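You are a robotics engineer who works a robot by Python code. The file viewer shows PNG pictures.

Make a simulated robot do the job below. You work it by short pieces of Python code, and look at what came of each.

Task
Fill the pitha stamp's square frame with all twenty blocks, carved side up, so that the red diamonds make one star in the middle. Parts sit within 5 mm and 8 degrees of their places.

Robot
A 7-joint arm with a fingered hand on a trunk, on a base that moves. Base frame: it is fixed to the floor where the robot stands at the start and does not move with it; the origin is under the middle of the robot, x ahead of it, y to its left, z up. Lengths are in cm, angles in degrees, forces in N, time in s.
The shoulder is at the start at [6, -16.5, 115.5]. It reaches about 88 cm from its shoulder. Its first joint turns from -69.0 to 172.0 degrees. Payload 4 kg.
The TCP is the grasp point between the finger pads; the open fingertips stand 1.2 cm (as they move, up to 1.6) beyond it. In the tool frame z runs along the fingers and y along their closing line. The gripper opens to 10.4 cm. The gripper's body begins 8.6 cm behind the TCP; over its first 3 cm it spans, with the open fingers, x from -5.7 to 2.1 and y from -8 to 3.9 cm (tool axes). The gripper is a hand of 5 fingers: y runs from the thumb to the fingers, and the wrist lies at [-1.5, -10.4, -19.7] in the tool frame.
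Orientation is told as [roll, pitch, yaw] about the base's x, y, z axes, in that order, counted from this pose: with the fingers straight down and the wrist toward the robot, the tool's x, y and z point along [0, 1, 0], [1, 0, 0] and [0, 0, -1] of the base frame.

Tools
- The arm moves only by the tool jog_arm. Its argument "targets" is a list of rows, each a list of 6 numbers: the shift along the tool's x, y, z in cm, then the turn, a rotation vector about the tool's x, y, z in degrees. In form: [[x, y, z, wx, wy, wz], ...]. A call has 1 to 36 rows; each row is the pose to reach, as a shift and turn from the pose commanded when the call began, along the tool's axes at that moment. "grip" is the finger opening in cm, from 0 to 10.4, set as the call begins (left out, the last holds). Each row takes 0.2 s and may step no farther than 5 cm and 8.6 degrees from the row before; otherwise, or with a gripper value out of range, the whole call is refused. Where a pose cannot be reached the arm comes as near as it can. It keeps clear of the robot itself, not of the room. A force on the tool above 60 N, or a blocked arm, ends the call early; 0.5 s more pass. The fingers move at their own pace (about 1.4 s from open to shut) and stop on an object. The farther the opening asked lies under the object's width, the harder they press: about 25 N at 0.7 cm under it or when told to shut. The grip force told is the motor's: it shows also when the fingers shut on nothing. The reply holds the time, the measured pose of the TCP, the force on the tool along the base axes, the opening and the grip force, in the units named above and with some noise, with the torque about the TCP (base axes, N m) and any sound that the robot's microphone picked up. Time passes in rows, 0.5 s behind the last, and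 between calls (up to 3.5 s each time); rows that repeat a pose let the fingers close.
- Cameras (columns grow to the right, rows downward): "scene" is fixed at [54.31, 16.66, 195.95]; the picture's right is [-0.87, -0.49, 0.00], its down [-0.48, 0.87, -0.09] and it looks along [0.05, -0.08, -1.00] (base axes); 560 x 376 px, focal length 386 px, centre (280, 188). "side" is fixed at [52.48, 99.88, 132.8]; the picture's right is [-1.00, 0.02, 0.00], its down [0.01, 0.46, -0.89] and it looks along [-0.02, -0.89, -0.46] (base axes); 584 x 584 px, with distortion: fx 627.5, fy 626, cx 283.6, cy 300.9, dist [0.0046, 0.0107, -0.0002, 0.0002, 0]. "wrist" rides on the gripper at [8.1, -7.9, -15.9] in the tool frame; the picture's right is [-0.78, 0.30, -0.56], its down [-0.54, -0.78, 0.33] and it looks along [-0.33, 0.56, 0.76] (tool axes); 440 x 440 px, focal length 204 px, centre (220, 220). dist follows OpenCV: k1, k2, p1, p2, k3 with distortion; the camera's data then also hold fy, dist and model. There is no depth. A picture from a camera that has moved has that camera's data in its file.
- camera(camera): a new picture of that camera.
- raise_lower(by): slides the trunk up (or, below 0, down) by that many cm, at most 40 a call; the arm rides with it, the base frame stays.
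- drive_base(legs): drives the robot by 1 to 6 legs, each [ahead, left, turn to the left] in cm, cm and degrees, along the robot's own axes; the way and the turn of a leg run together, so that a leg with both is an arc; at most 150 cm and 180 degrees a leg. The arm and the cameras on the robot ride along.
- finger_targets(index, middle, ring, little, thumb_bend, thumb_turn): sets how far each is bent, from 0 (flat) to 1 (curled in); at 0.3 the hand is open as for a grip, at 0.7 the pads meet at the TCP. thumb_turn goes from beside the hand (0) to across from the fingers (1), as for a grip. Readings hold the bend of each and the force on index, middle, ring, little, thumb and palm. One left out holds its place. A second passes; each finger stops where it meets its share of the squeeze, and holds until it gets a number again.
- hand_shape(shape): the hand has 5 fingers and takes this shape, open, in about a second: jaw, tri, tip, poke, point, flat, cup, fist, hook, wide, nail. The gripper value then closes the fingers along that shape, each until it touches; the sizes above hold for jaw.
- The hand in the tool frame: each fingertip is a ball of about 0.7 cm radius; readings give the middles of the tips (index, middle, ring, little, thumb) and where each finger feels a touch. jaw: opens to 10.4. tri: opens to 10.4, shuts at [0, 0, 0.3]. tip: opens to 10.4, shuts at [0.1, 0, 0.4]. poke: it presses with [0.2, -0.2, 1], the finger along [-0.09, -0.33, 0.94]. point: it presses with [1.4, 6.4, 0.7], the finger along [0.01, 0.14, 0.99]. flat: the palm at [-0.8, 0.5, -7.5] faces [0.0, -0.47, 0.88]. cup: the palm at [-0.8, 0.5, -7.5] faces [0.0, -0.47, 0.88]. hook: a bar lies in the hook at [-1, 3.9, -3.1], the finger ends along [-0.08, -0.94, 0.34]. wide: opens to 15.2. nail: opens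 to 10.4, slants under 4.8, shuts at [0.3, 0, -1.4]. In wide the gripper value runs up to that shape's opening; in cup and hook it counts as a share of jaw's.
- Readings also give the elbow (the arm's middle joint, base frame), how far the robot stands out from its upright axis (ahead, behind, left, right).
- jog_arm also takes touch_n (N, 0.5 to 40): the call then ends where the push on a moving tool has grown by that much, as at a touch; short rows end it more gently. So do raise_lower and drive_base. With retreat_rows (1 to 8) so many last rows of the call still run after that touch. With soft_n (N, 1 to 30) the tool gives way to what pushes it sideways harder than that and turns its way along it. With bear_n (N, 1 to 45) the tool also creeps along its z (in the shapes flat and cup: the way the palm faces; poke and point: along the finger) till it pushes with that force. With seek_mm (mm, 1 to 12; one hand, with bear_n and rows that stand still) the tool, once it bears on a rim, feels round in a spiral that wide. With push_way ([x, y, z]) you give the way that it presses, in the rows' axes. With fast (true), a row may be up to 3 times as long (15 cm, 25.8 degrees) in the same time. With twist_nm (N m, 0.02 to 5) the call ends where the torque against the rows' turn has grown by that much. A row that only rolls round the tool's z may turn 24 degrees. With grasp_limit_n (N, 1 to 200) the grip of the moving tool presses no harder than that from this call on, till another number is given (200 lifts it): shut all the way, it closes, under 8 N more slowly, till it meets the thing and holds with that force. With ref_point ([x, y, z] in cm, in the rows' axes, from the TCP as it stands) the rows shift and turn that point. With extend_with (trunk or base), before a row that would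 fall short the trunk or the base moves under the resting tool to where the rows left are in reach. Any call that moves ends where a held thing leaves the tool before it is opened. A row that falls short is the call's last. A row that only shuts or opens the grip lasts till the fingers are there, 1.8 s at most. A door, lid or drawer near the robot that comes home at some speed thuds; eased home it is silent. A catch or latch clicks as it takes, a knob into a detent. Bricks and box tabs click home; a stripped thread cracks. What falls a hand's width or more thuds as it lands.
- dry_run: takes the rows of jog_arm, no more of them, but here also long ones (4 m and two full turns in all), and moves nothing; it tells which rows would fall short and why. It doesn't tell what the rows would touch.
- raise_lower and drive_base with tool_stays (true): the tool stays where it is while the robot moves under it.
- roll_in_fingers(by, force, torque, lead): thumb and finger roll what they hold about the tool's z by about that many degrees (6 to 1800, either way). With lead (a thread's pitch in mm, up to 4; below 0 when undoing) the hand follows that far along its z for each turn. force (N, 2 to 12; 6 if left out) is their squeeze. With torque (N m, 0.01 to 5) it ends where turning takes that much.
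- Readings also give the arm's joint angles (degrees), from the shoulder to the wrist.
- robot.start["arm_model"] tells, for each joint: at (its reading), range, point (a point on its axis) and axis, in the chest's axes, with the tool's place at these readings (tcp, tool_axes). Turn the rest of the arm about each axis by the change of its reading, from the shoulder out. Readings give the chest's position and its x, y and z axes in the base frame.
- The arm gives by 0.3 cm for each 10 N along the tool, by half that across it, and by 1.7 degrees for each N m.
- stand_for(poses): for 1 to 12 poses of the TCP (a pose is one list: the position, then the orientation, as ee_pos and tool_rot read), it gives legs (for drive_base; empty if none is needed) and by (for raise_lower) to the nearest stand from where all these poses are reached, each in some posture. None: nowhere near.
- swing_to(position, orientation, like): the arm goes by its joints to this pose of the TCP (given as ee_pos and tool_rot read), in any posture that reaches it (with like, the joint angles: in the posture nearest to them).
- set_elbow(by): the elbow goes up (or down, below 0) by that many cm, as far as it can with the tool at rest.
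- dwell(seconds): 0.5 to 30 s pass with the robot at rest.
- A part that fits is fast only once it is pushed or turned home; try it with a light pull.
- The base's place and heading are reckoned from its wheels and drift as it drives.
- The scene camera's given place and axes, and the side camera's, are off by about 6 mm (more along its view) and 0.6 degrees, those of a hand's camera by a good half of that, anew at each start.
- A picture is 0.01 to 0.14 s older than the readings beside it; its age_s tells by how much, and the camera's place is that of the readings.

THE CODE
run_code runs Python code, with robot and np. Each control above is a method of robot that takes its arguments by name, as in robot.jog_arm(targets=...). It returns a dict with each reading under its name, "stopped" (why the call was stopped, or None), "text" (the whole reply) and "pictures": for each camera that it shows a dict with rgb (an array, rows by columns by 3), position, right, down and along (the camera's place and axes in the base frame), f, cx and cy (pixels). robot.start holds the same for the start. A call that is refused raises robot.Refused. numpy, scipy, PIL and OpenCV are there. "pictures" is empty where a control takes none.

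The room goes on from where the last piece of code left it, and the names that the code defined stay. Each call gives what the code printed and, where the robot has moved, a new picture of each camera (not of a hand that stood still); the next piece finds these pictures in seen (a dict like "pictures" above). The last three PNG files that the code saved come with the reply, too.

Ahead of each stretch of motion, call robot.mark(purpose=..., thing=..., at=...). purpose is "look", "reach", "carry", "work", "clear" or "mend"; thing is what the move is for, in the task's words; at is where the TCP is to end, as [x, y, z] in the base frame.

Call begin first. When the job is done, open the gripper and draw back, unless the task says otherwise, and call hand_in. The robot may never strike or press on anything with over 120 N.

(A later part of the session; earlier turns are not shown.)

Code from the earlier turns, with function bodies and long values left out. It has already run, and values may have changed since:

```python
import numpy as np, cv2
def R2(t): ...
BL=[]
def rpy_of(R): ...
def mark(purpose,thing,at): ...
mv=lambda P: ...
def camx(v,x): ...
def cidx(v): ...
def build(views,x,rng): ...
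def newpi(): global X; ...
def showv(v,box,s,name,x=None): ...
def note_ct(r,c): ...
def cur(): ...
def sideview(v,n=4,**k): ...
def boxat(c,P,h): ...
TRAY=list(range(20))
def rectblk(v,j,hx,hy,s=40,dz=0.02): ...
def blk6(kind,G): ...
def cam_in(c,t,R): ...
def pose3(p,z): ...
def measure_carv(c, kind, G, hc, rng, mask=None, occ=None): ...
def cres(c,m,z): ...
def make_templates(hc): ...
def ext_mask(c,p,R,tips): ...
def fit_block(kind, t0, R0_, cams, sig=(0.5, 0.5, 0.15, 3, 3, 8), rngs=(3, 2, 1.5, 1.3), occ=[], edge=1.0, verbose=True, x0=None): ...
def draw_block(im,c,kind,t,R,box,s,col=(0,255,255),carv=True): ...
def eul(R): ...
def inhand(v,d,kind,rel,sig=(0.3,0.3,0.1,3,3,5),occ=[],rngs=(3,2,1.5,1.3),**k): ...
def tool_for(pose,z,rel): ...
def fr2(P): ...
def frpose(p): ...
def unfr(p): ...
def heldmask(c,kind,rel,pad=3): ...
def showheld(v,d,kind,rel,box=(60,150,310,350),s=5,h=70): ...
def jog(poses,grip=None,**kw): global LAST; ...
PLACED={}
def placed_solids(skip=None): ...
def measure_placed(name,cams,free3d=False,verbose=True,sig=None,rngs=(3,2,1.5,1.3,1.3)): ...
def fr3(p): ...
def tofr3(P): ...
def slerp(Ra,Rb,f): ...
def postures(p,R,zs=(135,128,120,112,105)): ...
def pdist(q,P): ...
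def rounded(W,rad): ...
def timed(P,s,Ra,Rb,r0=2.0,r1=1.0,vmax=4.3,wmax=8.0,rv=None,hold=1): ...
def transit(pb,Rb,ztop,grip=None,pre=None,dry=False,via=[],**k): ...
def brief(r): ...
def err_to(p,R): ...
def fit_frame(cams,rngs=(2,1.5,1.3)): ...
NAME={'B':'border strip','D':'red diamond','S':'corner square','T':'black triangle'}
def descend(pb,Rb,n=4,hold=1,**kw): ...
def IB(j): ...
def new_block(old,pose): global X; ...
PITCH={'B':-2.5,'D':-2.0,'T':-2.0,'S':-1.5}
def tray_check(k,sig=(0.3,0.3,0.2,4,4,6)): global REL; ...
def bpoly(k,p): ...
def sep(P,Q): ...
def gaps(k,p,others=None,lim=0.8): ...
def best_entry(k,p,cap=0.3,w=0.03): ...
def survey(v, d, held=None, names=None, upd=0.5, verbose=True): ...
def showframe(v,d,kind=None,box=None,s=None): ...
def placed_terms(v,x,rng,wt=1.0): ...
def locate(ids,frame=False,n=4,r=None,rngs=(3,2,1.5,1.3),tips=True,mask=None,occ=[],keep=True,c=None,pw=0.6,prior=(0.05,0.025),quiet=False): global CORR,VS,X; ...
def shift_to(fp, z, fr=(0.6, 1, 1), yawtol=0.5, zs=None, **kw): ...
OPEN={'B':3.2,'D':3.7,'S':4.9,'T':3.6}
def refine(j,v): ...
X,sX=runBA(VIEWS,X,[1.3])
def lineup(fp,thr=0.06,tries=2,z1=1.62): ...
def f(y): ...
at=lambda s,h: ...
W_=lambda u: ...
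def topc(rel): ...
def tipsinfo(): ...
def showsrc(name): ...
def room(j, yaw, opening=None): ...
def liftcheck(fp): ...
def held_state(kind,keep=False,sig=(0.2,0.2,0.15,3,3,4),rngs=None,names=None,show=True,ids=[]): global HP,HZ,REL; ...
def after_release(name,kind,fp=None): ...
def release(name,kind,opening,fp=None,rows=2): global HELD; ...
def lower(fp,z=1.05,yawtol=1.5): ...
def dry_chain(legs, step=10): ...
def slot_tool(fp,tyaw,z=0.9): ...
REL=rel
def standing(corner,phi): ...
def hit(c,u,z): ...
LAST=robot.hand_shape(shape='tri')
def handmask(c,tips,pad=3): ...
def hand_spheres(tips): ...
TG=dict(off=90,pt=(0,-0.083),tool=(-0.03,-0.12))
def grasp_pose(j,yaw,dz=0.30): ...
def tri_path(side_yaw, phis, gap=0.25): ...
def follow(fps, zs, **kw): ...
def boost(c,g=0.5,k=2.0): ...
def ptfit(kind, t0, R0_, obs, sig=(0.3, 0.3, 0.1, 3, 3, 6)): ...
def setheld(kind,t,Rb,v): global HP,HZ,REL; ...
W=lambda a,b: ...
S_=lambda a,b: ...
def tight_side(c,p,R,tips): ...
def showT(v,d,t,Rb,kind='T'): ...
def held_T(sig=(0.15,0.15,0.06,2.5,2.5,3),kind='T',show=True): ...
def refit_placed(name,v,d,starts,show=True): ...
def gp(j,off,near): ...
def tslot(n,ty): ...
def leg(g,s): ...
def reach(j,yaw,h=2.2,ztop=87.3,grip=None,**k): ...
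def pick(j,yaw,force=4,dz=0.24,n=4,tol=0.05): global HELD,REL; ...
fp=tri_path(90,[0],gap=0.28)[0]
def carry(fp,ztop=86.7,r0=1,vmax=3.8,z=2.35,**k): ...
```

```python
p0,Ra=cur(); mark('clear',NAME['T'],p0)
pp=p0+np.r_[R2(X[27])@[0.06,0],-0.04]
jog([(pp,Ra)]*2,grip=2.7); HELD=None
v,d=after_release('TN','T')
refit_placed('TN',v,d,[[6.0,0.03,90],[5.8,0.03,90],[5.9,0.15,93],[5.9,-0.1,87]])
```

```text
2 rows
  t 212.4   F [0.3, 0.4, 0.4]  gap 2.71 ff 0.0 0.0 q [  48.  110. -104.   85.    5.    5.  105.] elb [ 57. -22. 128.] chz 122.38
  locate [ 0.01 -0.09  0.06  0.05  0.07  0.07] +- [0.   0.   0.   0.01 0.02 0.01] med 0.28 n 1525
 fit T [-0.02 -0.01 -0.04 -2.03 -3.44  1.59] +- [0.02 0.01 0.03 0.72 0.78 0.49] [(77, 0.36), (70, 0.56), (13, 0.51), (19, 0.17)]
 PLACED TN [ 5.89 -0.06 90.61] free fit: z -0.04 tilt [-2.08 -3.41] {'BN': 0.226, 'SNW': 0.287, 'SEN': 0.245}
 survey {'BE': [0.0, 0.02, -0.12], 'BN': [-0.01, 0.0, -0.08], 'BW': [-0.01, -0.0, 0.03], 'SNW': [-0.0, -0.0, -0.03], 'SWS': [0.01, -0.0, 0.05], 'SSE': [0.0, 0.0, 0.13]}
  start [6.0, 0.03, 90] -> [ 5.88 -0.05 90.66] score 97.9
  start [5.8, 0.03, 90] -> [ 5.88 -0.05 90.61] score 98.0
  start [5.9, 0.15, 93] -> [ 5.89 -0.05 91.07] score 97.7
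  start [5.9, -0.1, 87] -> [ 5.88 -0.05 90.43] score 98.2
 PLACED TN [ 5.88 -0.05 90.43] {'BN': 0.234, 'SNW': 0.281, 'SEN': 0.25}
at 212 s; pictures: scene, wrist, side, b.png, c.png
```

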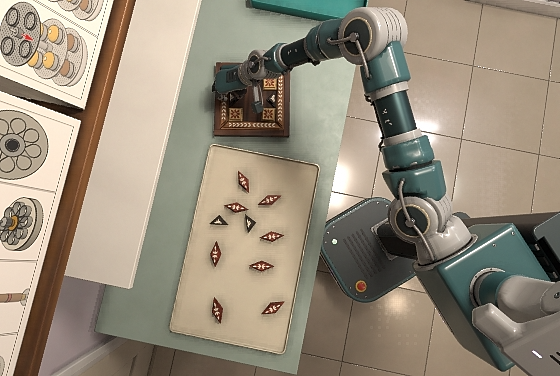

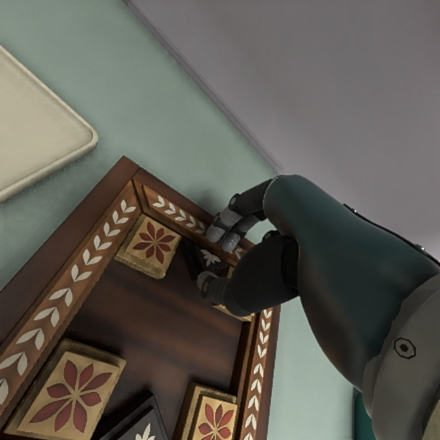

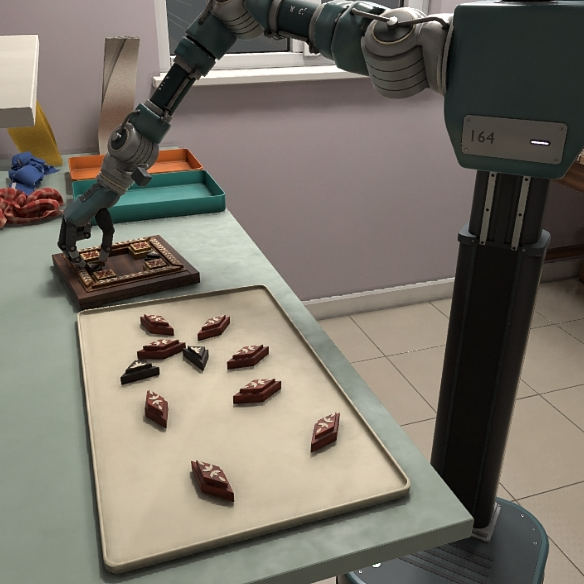

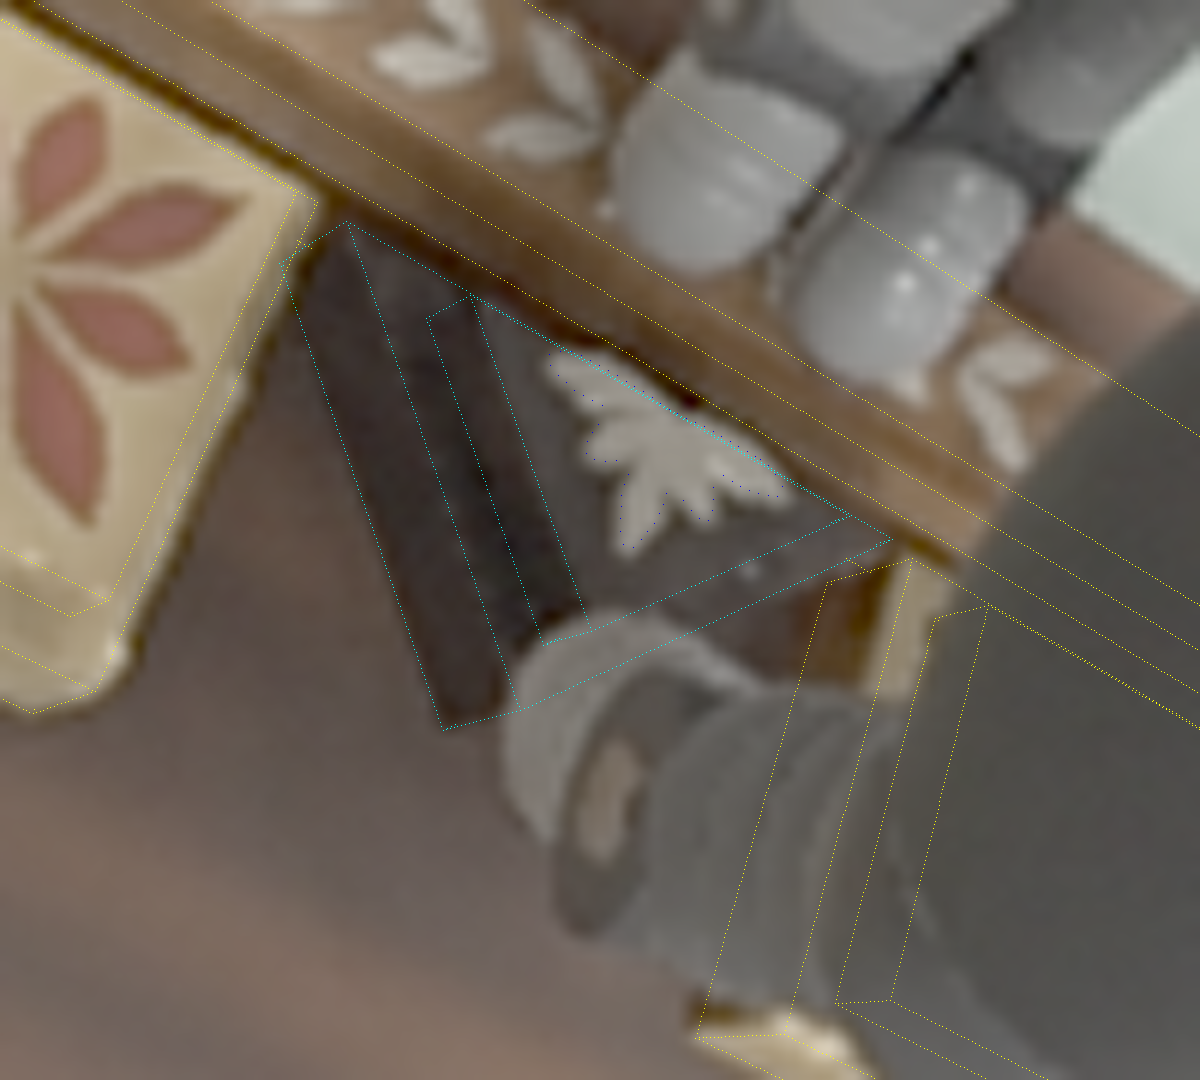

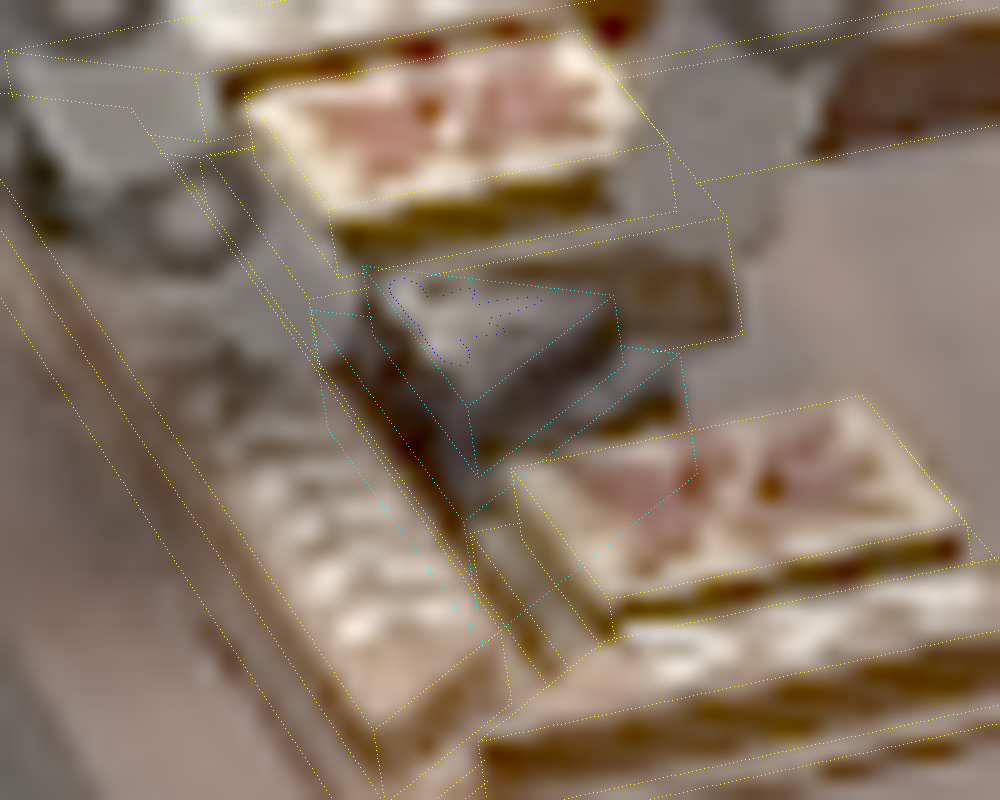

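```python
print(TG,OPEN,PITCH)
print(X[IB(21)],room(21,38)); print(X[IB(24)],room(24,116))
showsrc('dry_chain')
print(cur()[0],rpy_of(cur()[1]))
for j in TRAY: print(j,BL[j][0],X[IB(j)])
```

```text
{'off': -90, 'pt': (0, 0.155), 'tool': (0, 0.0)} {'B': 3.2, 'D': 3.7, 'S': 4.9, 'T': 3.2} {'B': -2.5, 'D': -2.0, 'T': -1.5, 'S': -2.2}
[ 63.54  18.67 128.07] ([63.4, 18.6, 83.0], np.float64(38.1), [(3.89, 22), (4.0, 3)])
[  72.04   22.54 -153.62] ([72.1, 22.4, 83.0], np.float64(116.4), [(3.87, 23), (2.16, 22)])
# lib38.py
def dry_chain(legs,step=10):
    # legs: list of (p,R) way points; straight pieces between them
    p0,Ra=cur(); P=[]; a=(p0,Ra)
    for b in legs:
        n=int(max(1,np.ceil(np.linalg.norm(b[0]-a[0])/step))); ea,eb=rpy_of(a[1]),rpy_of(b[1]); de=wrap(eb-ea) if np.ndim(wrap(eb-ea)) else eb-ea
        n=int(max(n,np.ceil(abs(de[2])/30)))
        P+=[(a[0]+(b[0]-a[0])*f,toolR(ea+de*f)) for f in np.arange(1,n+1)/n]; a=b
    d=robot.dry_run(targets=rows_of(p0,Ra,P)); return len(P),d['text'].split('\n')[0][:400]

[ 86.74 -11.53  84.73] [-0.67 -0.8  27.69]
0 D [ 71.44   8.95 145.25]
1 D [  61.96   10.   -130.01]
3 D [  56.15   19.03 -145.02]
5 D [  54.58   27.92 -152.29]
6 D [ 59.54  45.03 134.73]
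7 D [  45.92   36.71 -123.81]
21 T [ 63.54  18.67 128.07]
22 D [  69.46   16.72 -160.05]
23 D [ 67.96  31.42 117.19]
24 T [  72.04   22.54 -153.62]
at 212 s; pictures: none, as the robot has not moved
```

```python
v=reach(21,38); refine(21,v)
print(LAST['finger_gap'])
```

```text
14 rows
  t 215.5   F [0.4, 0.4, 0.1]  gap 2.71 ff 0.0 0.1 q [ 25.  90. -66. 132.  15. -56.  96.] elb [ 63. -15. 121.] chz 122.61
  locate [ 0.04  0.17 -0.03  0.08  0.    0.07] +- [0.   0.   0.   0.01 0.02 0.01] med 0.58 n 1063
  error in tool axes [0.01 0.28 0.2 ] [ 0.25 -0.18  0.21]
  refine 21 [ 0.   -0.01 -0.09]
2.71
at 216 s; pictures: scene, wrist, side
```

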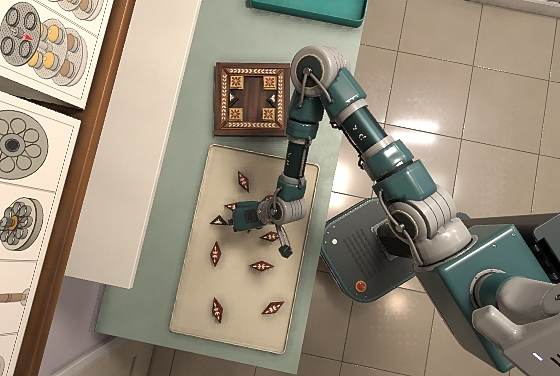

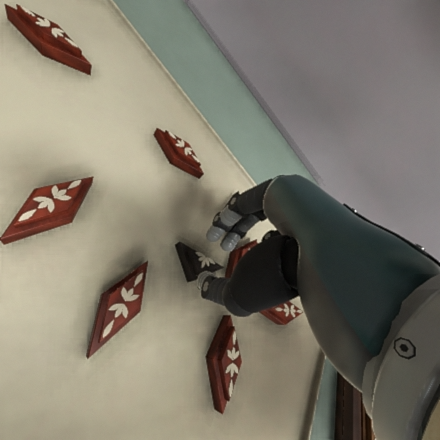

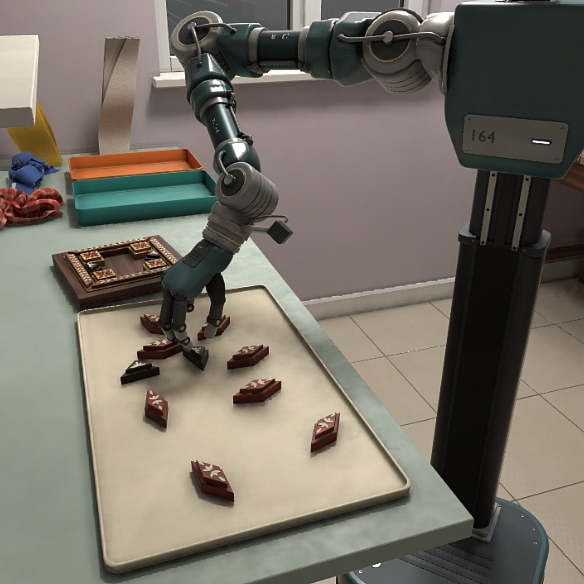

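```python
OPEN['T']=3.25
v,d=pick(21,38,force=3.5,dz=0.26)
print(topc(REL))
```

```text
5 rows
  t 217.0   F [-0.2, 1.1, 0.1]  gap 3.21 ff 0.0 0.0 q [ 23.  88. -67. 130.  10. -56.  98.] elb [ 63. -15. 120.] chz 122.61
  locate [-0.05 -0.01 -0.01  0.11  0.    0.04] +- [0.   0.   0.   0.01 0.02 0.01] med 0.52 n 994
  error in tool axes [ 0.03 -0.07 -0.03] [-0.11 -0.18  0.1 ]
  open tips [[0.95, 2.3, 0.37], [-0.92, 2.25, 0.47], [0.02, -2.33, 0.26]]
7 rows
  t 218.9   F [0.0, 0.9, 1.3] [0.01, -0.19, 0.91] gap 1.71 ff 1.6 4.1 q [ 23.  88. -67. 130.  10. -56.  98.] elb [ 63. -15. 120.] chz 122.61
   ['touch: [[0.9, 0.98, 0.45], [-0.72, 1.1, 0.82], -, -, [-0.11, -1.2, 0.49]]']
  locate [ 0.14 -0.1  -0.05 -0.02  0.02  0.01] +- [0.   0.   0.   0.01 0.02 0.01] med 0.55 n 935
  error in tool axes [ 0.05 -0.03 -0.06] [-0.16 -0.13  0.07]
 fit T [-0.05  0.16 -0.01 -1.12  0.31  2.18] +- [0.01 0.01 0.01 0.51 0.4  0.29] [(42, 0.51), (27, 0.38), (26, 0.34)]
 block at [63.49 18.54 80.63] [ -1.11   0.34 130.17]  top centre in tool [-0.1   0.02  0.33]
[1.6, 1.9, 0.1, 0.0, 4.1, 0.0] 3.4 [[0.98, 1.35, 0.39], [-0.86, 1.46, 0.3], [-0.01, -1.73, 0.33]]
[-0.1   0.02  0.33]
at 219 s; pictures: scene, wrist, side, b.png, c.png
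```

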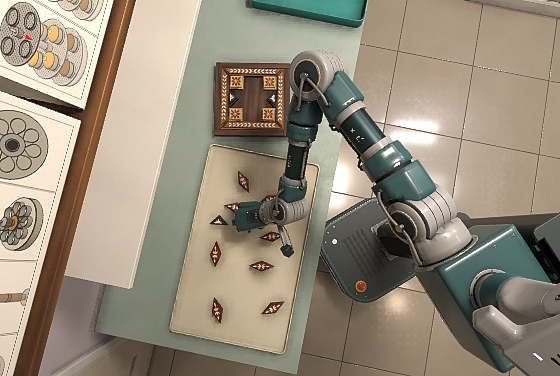

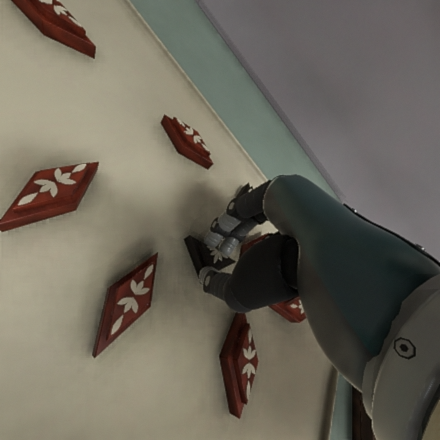

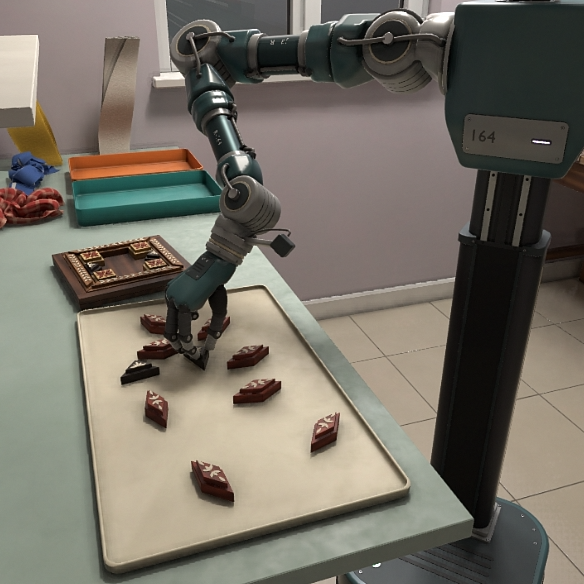

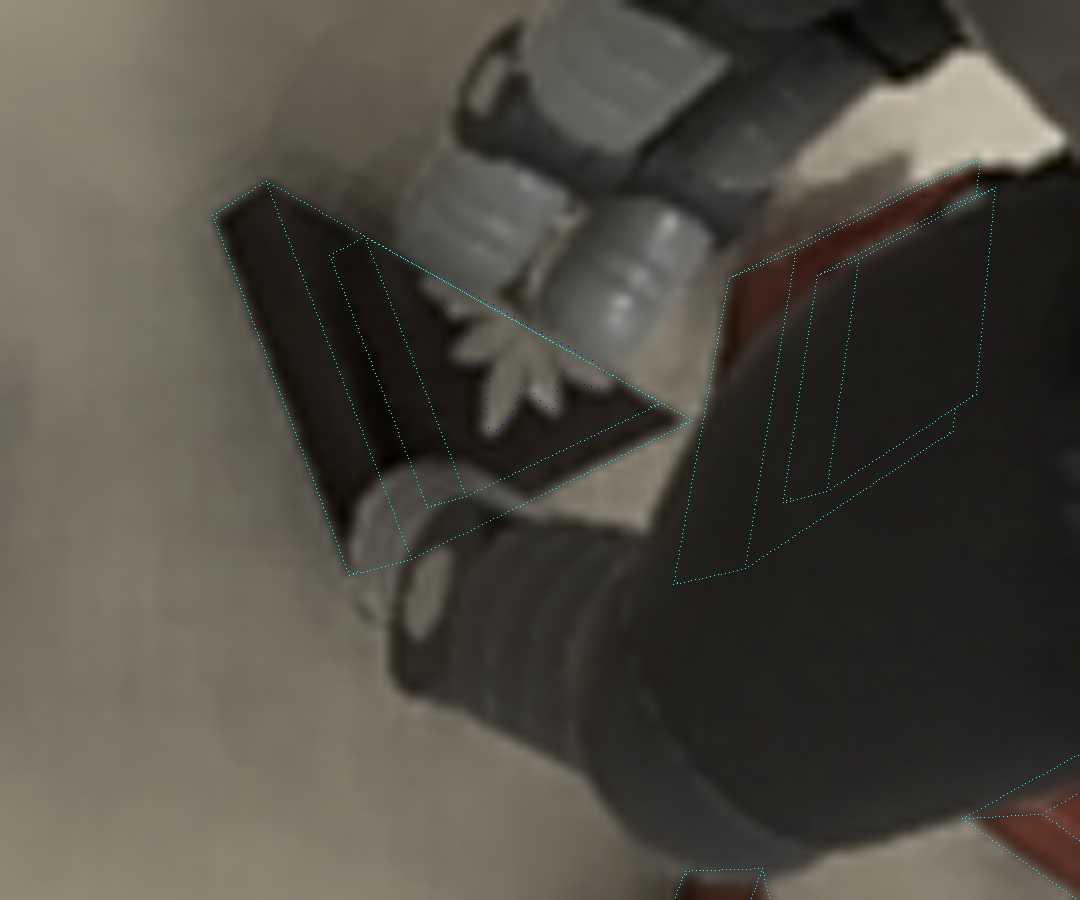

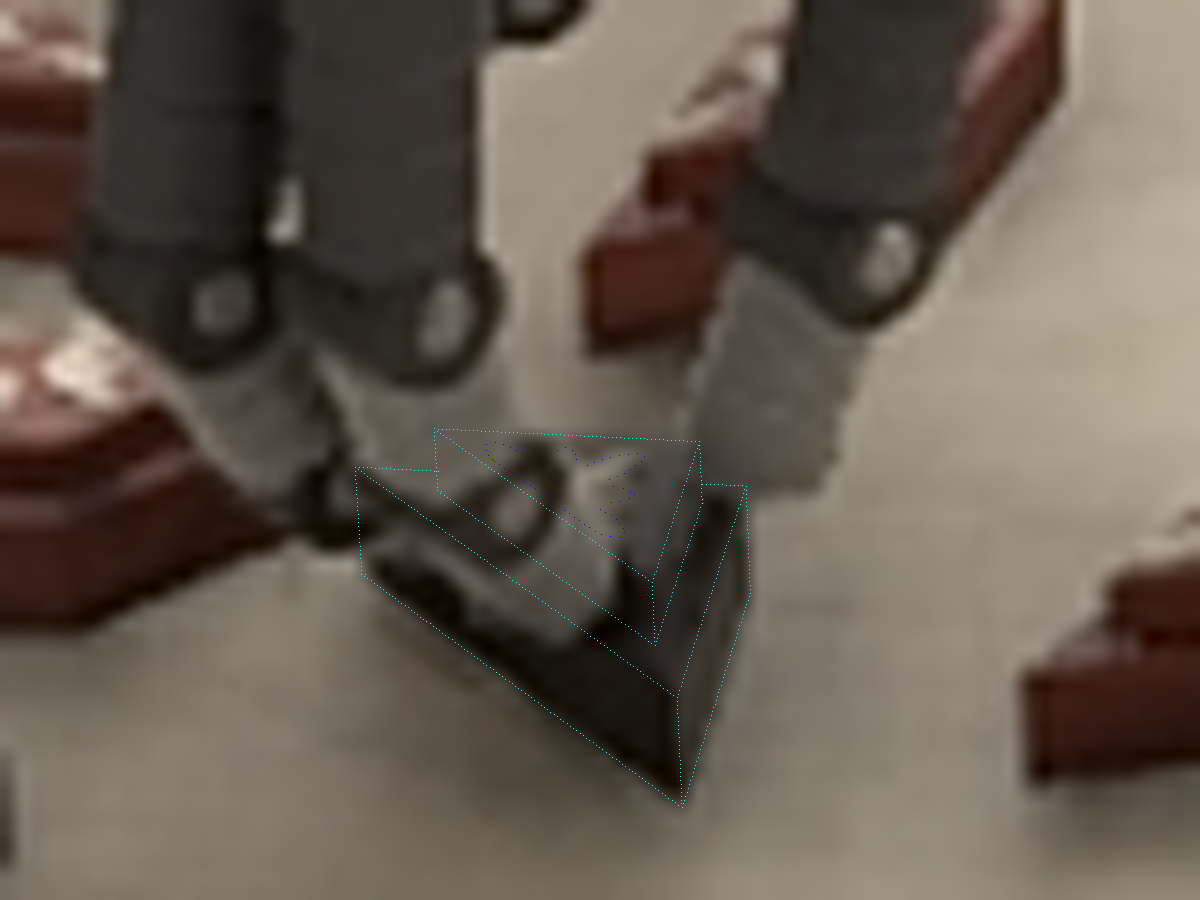

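```python
fp=tri_path(0,[0],0.3)[0]; print(fp,gaps('T',fp))
ok=liftcheck(fp)
```

```text
[-0.1  -5.61  0.  ] {'BE': 0.333, 'SEN': 0.189, 'SSE': 0.183}
3 rows
  t 219.8   F [-0.9, 0.2, -0.9]  gap 1.71 ff 1.5 3.3 q [ 24.  90. -66. 132.  12. -56.  98.] elb [ 63. -15. 121.] chz 122.61
   ['touch: [[0.78, 0.87, 0.53], [-0.75, 1.11, 0.73], -, -, [-0.19, -1.2, 0.42]]']
  locate [ 0.12  0.03 -0.19  0.05  0.01  0.1 ] +- [0.   0.   0.   0.01 0.02 0.01] med 0.53 n 964
 fit T [-0.   -0.01 -0.01 -0.41  0.05  0.67] +- [0.01 0.01 0.02 0.53 0.42 0.28] [(41, 0.34), (26, 0.39), (28, 0.31)]
 block at [63.48 18.53 82.04] [ -1.54   0.42 130.79]  top centre in tool [-0.1   0.03  0.33]
 lift: slid 0.01 turned [-0.41 -0.03 -0.67] OK
at 220 s; pictures: scene, wrist, side, b.png, c.png
```

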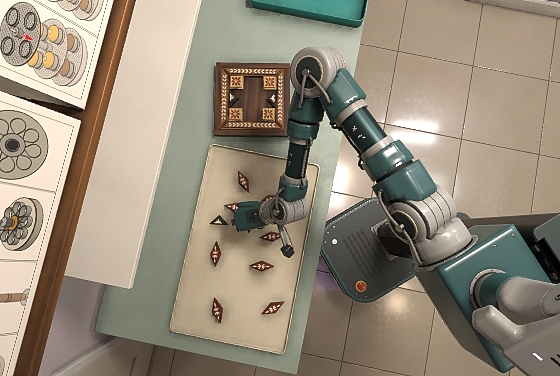

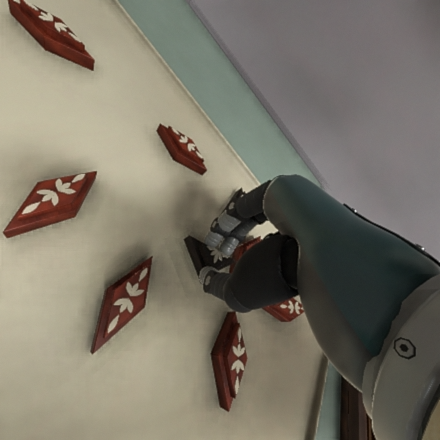

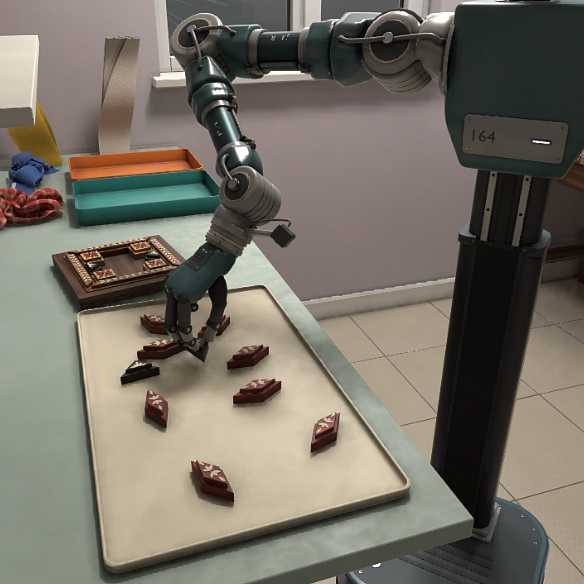

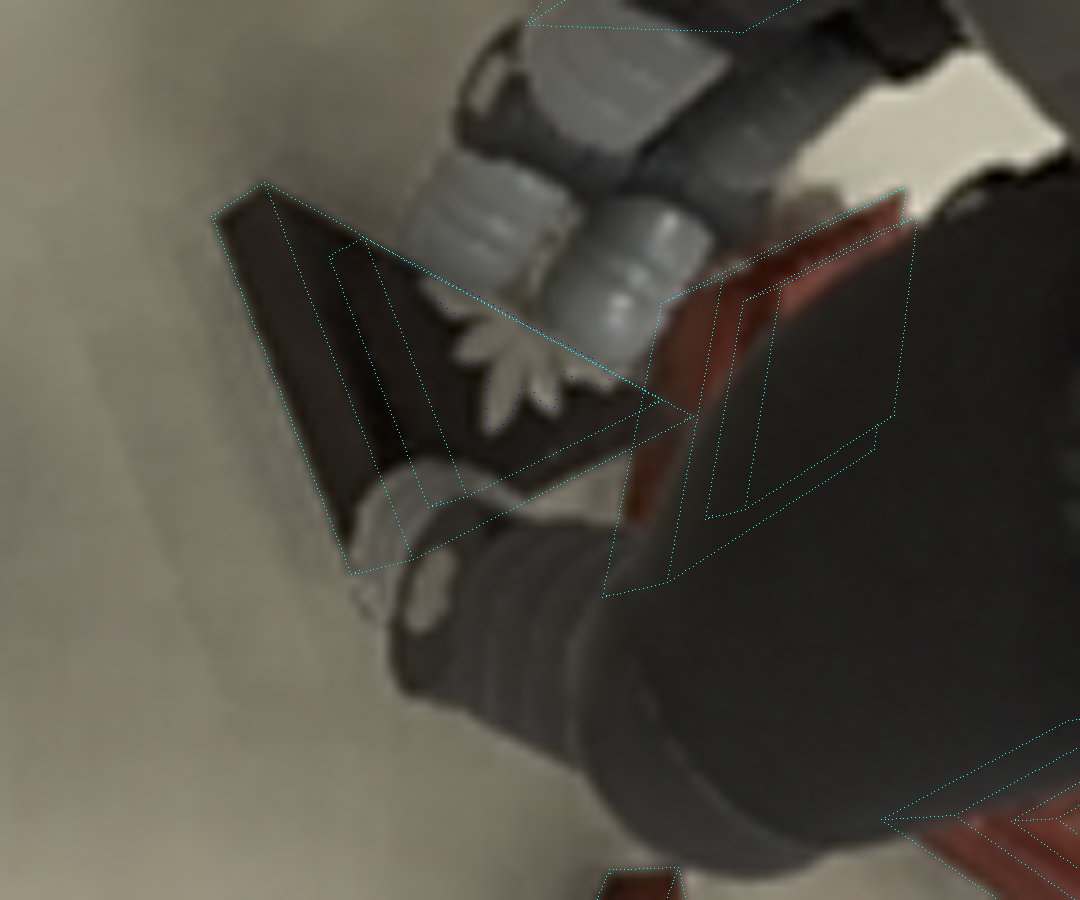

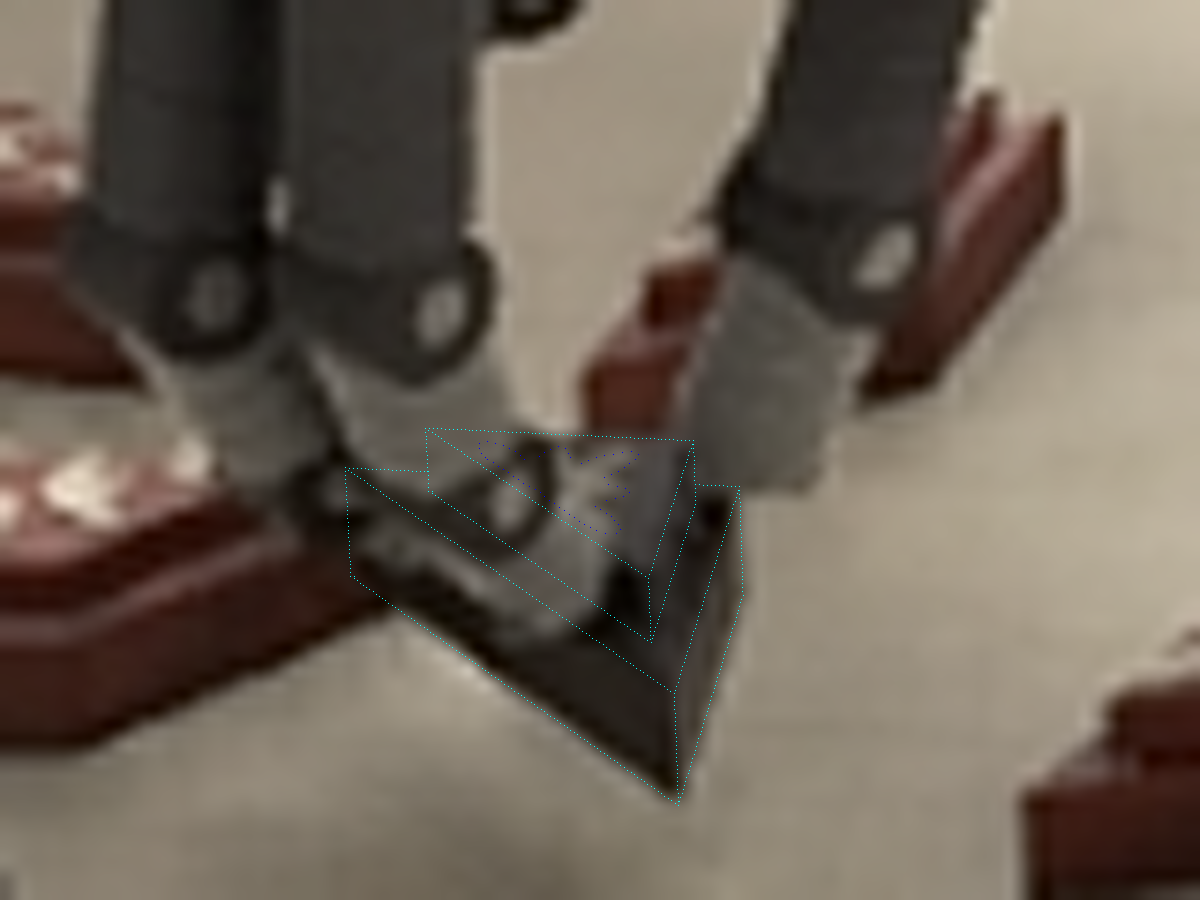

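```python
v,d=carry(fp)
```

```text
17 rows
  t 223.3   F [-0.4, -0.9, -0.1]  gap 1.71 ff 1.2 3.1 q [ 24. 108. -80.  90.  68. -53. 130.] elb [ 60. -19. 131.] chz 122.41
   ['touch: [[0.75, 0.83, 0.42], [-0.82, 1.16, 0.56], -, -, [-0.24, -1.1, 0.39]]']
   [1.2, 1.5, 0.1, 0.0, 3.1, 0.0]
  locate [-0.1  -0.12  0.02  0.13 -0.06  0.11] +- [0.   0.   0.   0.02 0.02 0.01] med 0.44 n 1648
 fit T [-0.02 -0.02 -0.01  1.35 -0.23 -0.13] +- [0.01 0.01 0.02 0.41 0.38 0.28] [(64, 0.55), (35, 0.25), (23, 0.73)]
 survey {'BS': [0.01, -0.01, 0.09], 'BE': [0.0, 0.0, 0.0], 'BN': [-0.0, 0.01, -0.11], 'SNW': [0.03, 0.0, 0.11], 'SEN': [0.02, 0.15, 0.06], 'SWS': [0.01, -0.01, -0.07], 'TS': [0.01, -0.01, 0.16], 'TN': [0.01, -0.01, 0.04]}
 IN FRAME [ 0.02 -5.74 -0.02] above floor 2.13 tilt [ 1.72 -0.22] {'BE': 0.195, 'SEN': 0.082, 'SSE': 0.302} top in tool [-0.12  0.05  0.34]
at 223 s; pictures: scene, wrist, side, b.png, c.png
```

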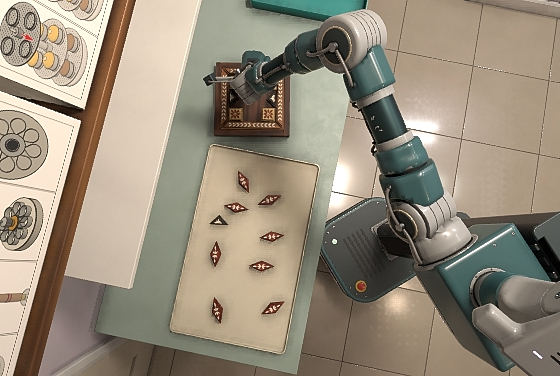

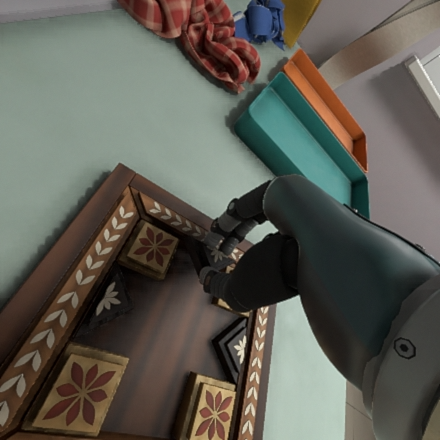

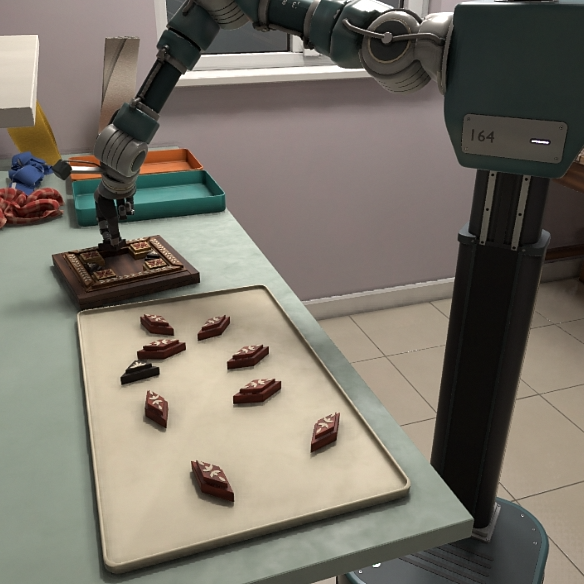

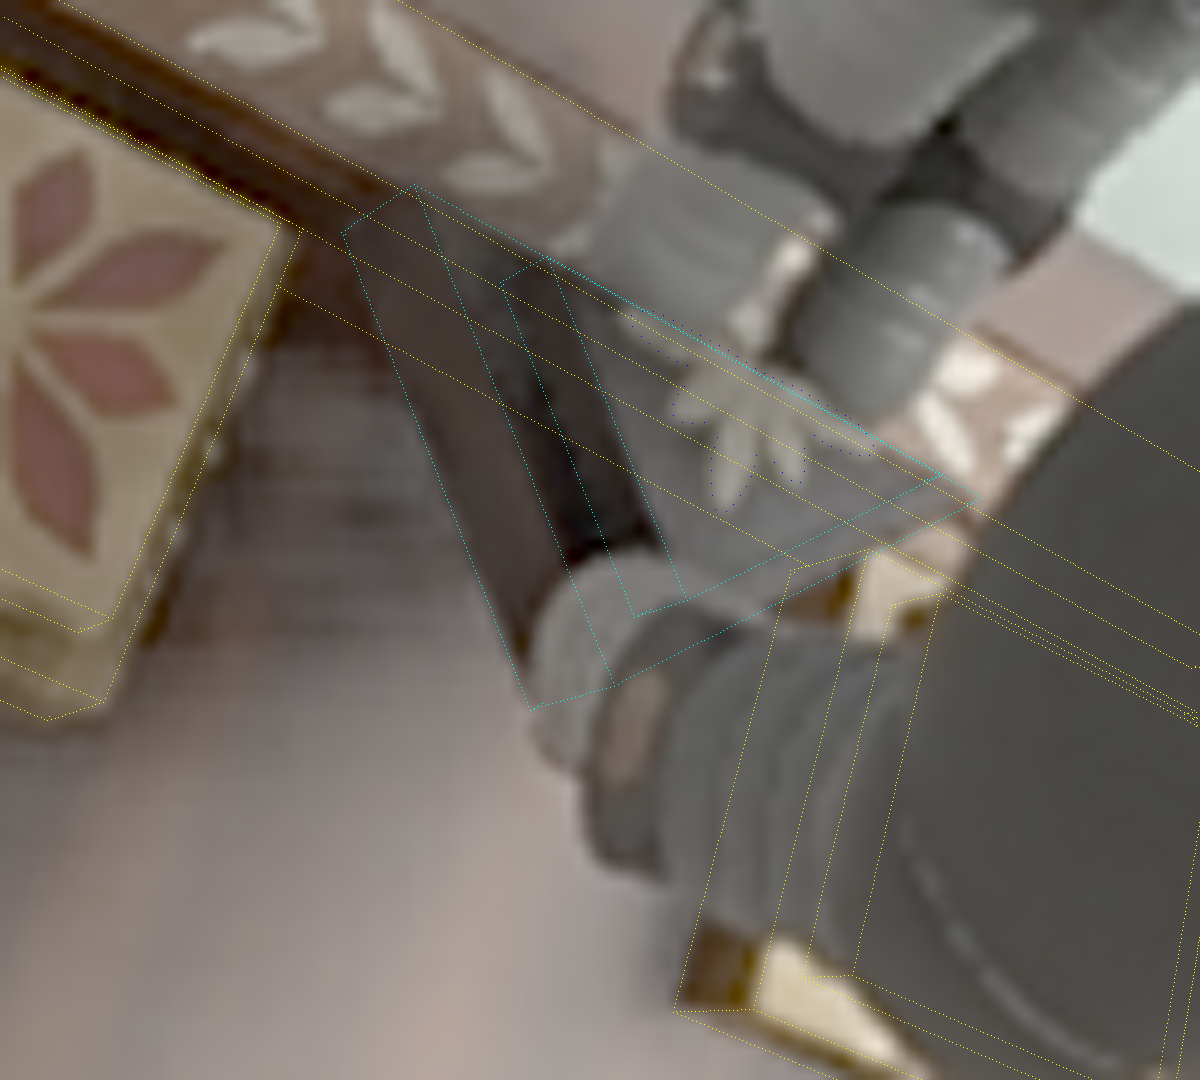

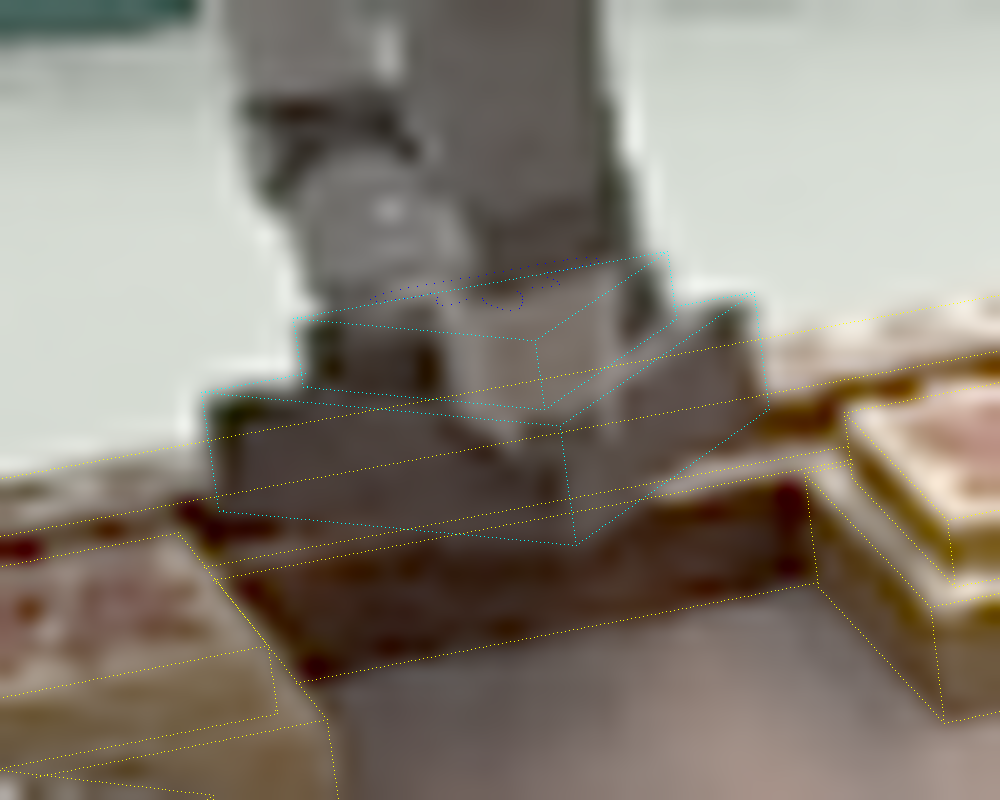

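```python
fp=tri_path(0,[0],0.25)[0]; print(fp,gaps('T',fp))
r=shift_to(fp,1.12,fr=(0.7,1,1,1),zs=(0.25,0.6,1,1),yawtol=1.5,touch_n=3)
v,d=held_T()
```

```text
[-0.09 -5.65  0.  ] {'BE': 0.283, 'SEN': 0.196, 'SSE': 0.187}
4 rows
  t 224.3   F [-0.1, 0.0, 0.2]  gap 1.71 ff 1.3 3.0 q [ 23. 107. -81.  90.  67. -52. 132.] elb [ 60. -19. 130.] chz 122.41
   ['touch: [[0.76, 0.89, 0.4], [-0.83, 1.09, 0.62], -, -, [-0.17, -1.17, 0.39]]']
  locate [ 0.06 -0.13  0.04  0.11 -0.07  0.08] +- [0.   0.   0.   0.02 0.01 0.01] med 0.40 n 1703
 fit T [-0.   -0.02 -0.02  1.04 -0.93 -0.77] +- [0.01 0.01 0.02 0.43 0.38 0.29] [(62, 0.84), (36, 0.43), (25, 0.36)]
 survey {'BS': [0.01, -0.0, 0.18], 'BE': [0.0, -0.01, 0.04], 'BN': [0.0, -0.0, -0.06], 'SNW': [0.02, -0.0, 0.09], 'SEN': [0.01, 0.07, 0.06], 'SWS': [0.0, -0.01, -0.02], 'TS': [0.01, -0.0, 0.25], 'TN': [-0.0, -0.0, -0.16]}
 IN FRAME [-0.09 -5.63 -0.76] above floor 1.03 tilt [ 2.79 -1.21] {'BE': 0.311, 'SEN': 0.214, 'SSE': 0.176} top in tool [-0.12  0.07  0.36]
at 224 s; pictures: scene, wrist, side, b.png, c.png
```

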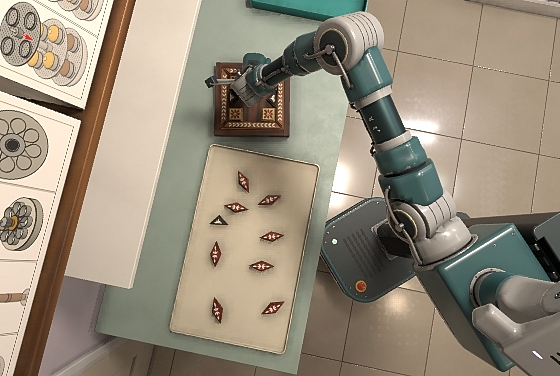

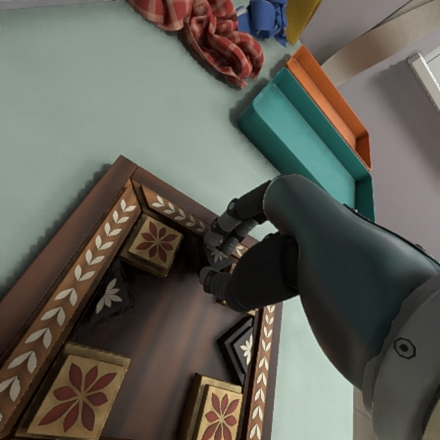

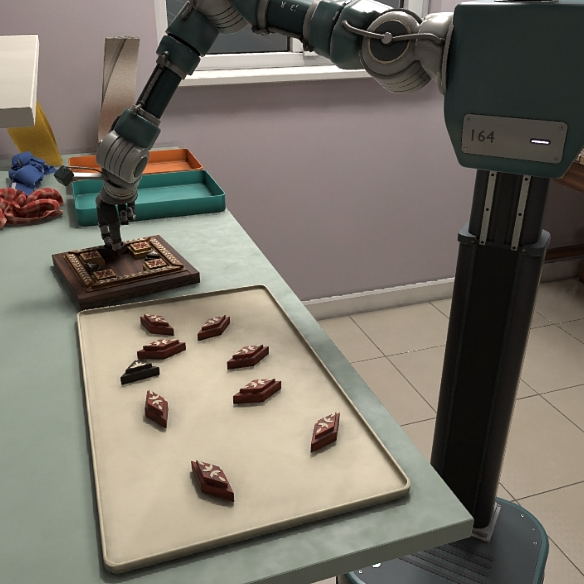

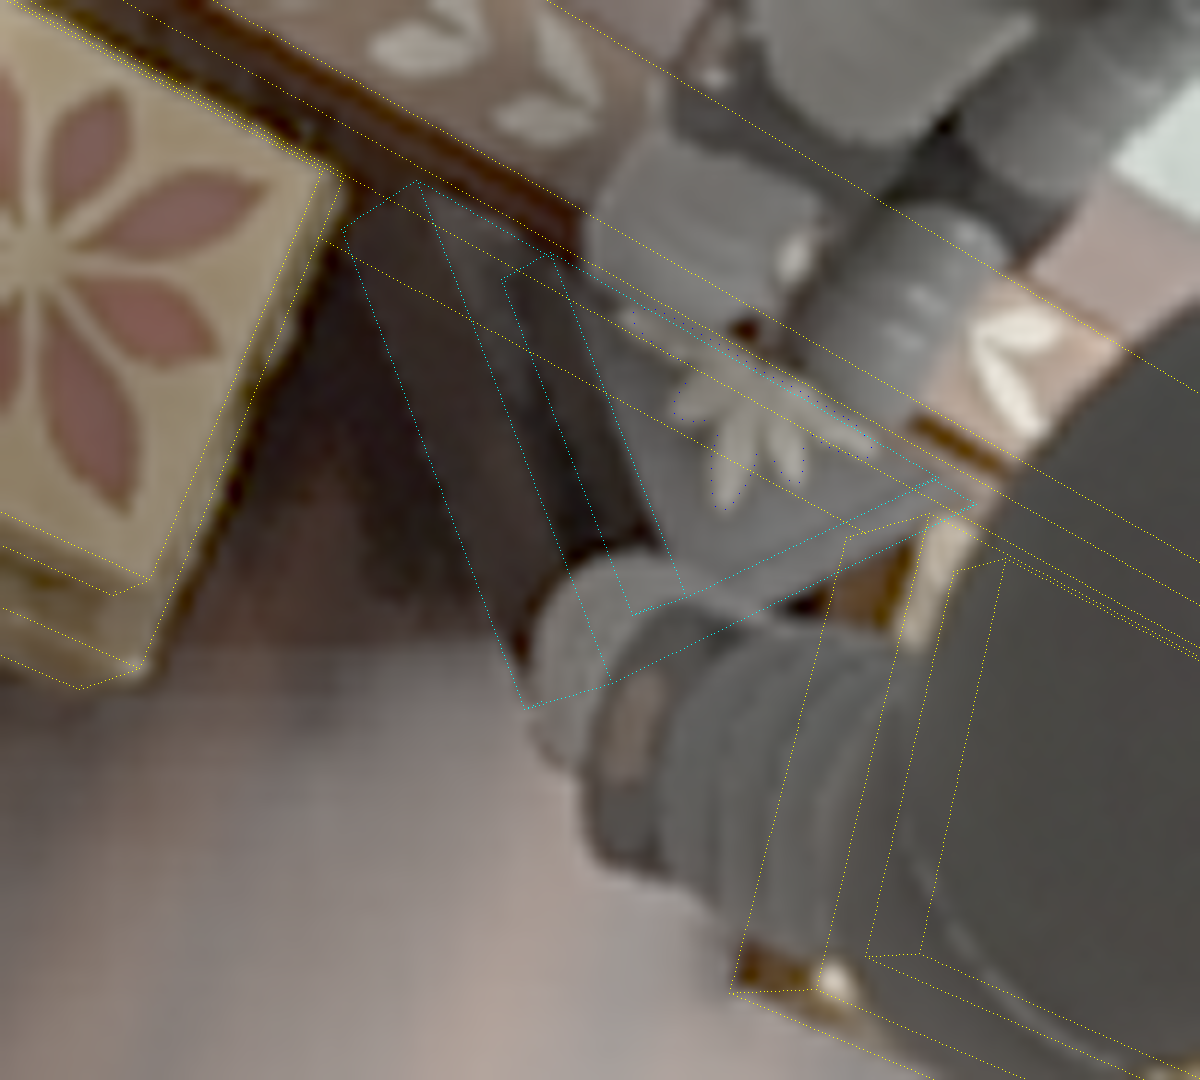

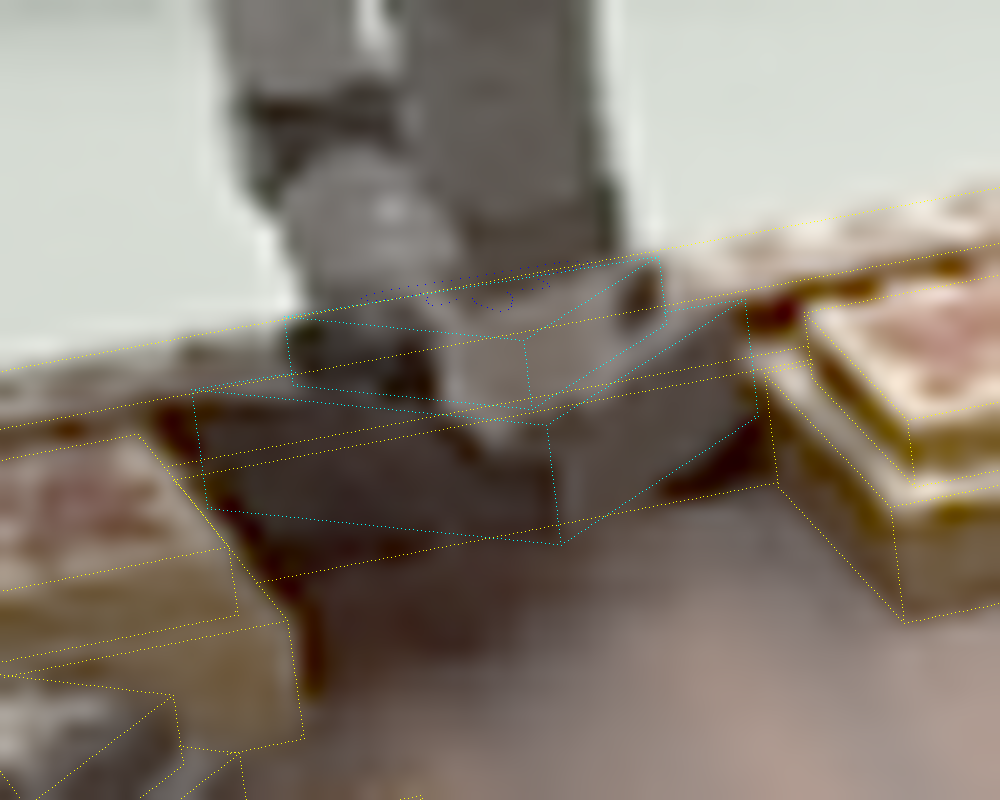

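```python
r=shift_to([-0.08,-6.1,0],1.04,fr=(0.6,1,1),yawtol=1.5,touch_n=2.5)
v,d=held_T()
print(PLACED['BE'],PLACED['SEN'])
```

```text
3 rows
  t 225.2   F [-0.1, 0.5, 0.1]  gap 1.71 ff 1.2 3.2 q [ 23. 107. -81.  89.  68. -51. 131.] elb [ 60. -19. 130.] chz 122.41
   ['touch: [[0.79, 0.89, 0.41], [-0.93, 0.93, 0.56], -, -, [-0.21, -1.22, 0.46]]']
  locate [-0.09 -0.21  0.02  0.12 -0.04  0.08] +- [0.   0.   0.   0.02 0.02 0.01] med 0.42 n 1560
 fit T [ 0.01  0.01  0.01 -0.16  0.41 -0.15] +- [0.01 0.01 0.02 0.43 0.39 0.29] [(61, 0.78), (36, 0.42), (24, 0.35)]
 survey {'BS': [0.01, -0.0, 0.02], 'BE': [0.02, -0.19, 0.45], 'BN': [0.0, 0.0, -0.02], 'SNW': [0.01, -0.01, -0.02], 'SEN': [0.01, 0.03, -0.03], 'SWS': [0.0, -0.01, 0.16], 'TS': [0.01, -0.0, 0.08], 'TN': [0.01, -0.0, -0.01]}
 IN FRAME [-0.07 -6.06 -0.88] above floor 1.06 tilt [ 2.54 -0.78] {'BE': -0.039, 'SEN': 0.265, 'SSE': 0.283} top in tool [-0.11  0.06  0.35]
['B', array([-0.04, -8.39, -0.19])] ['S', array([ 4.99, -5.06, 90.17])]
at 225 s; pictures: scene, wrist, side, b.png, c.png
```

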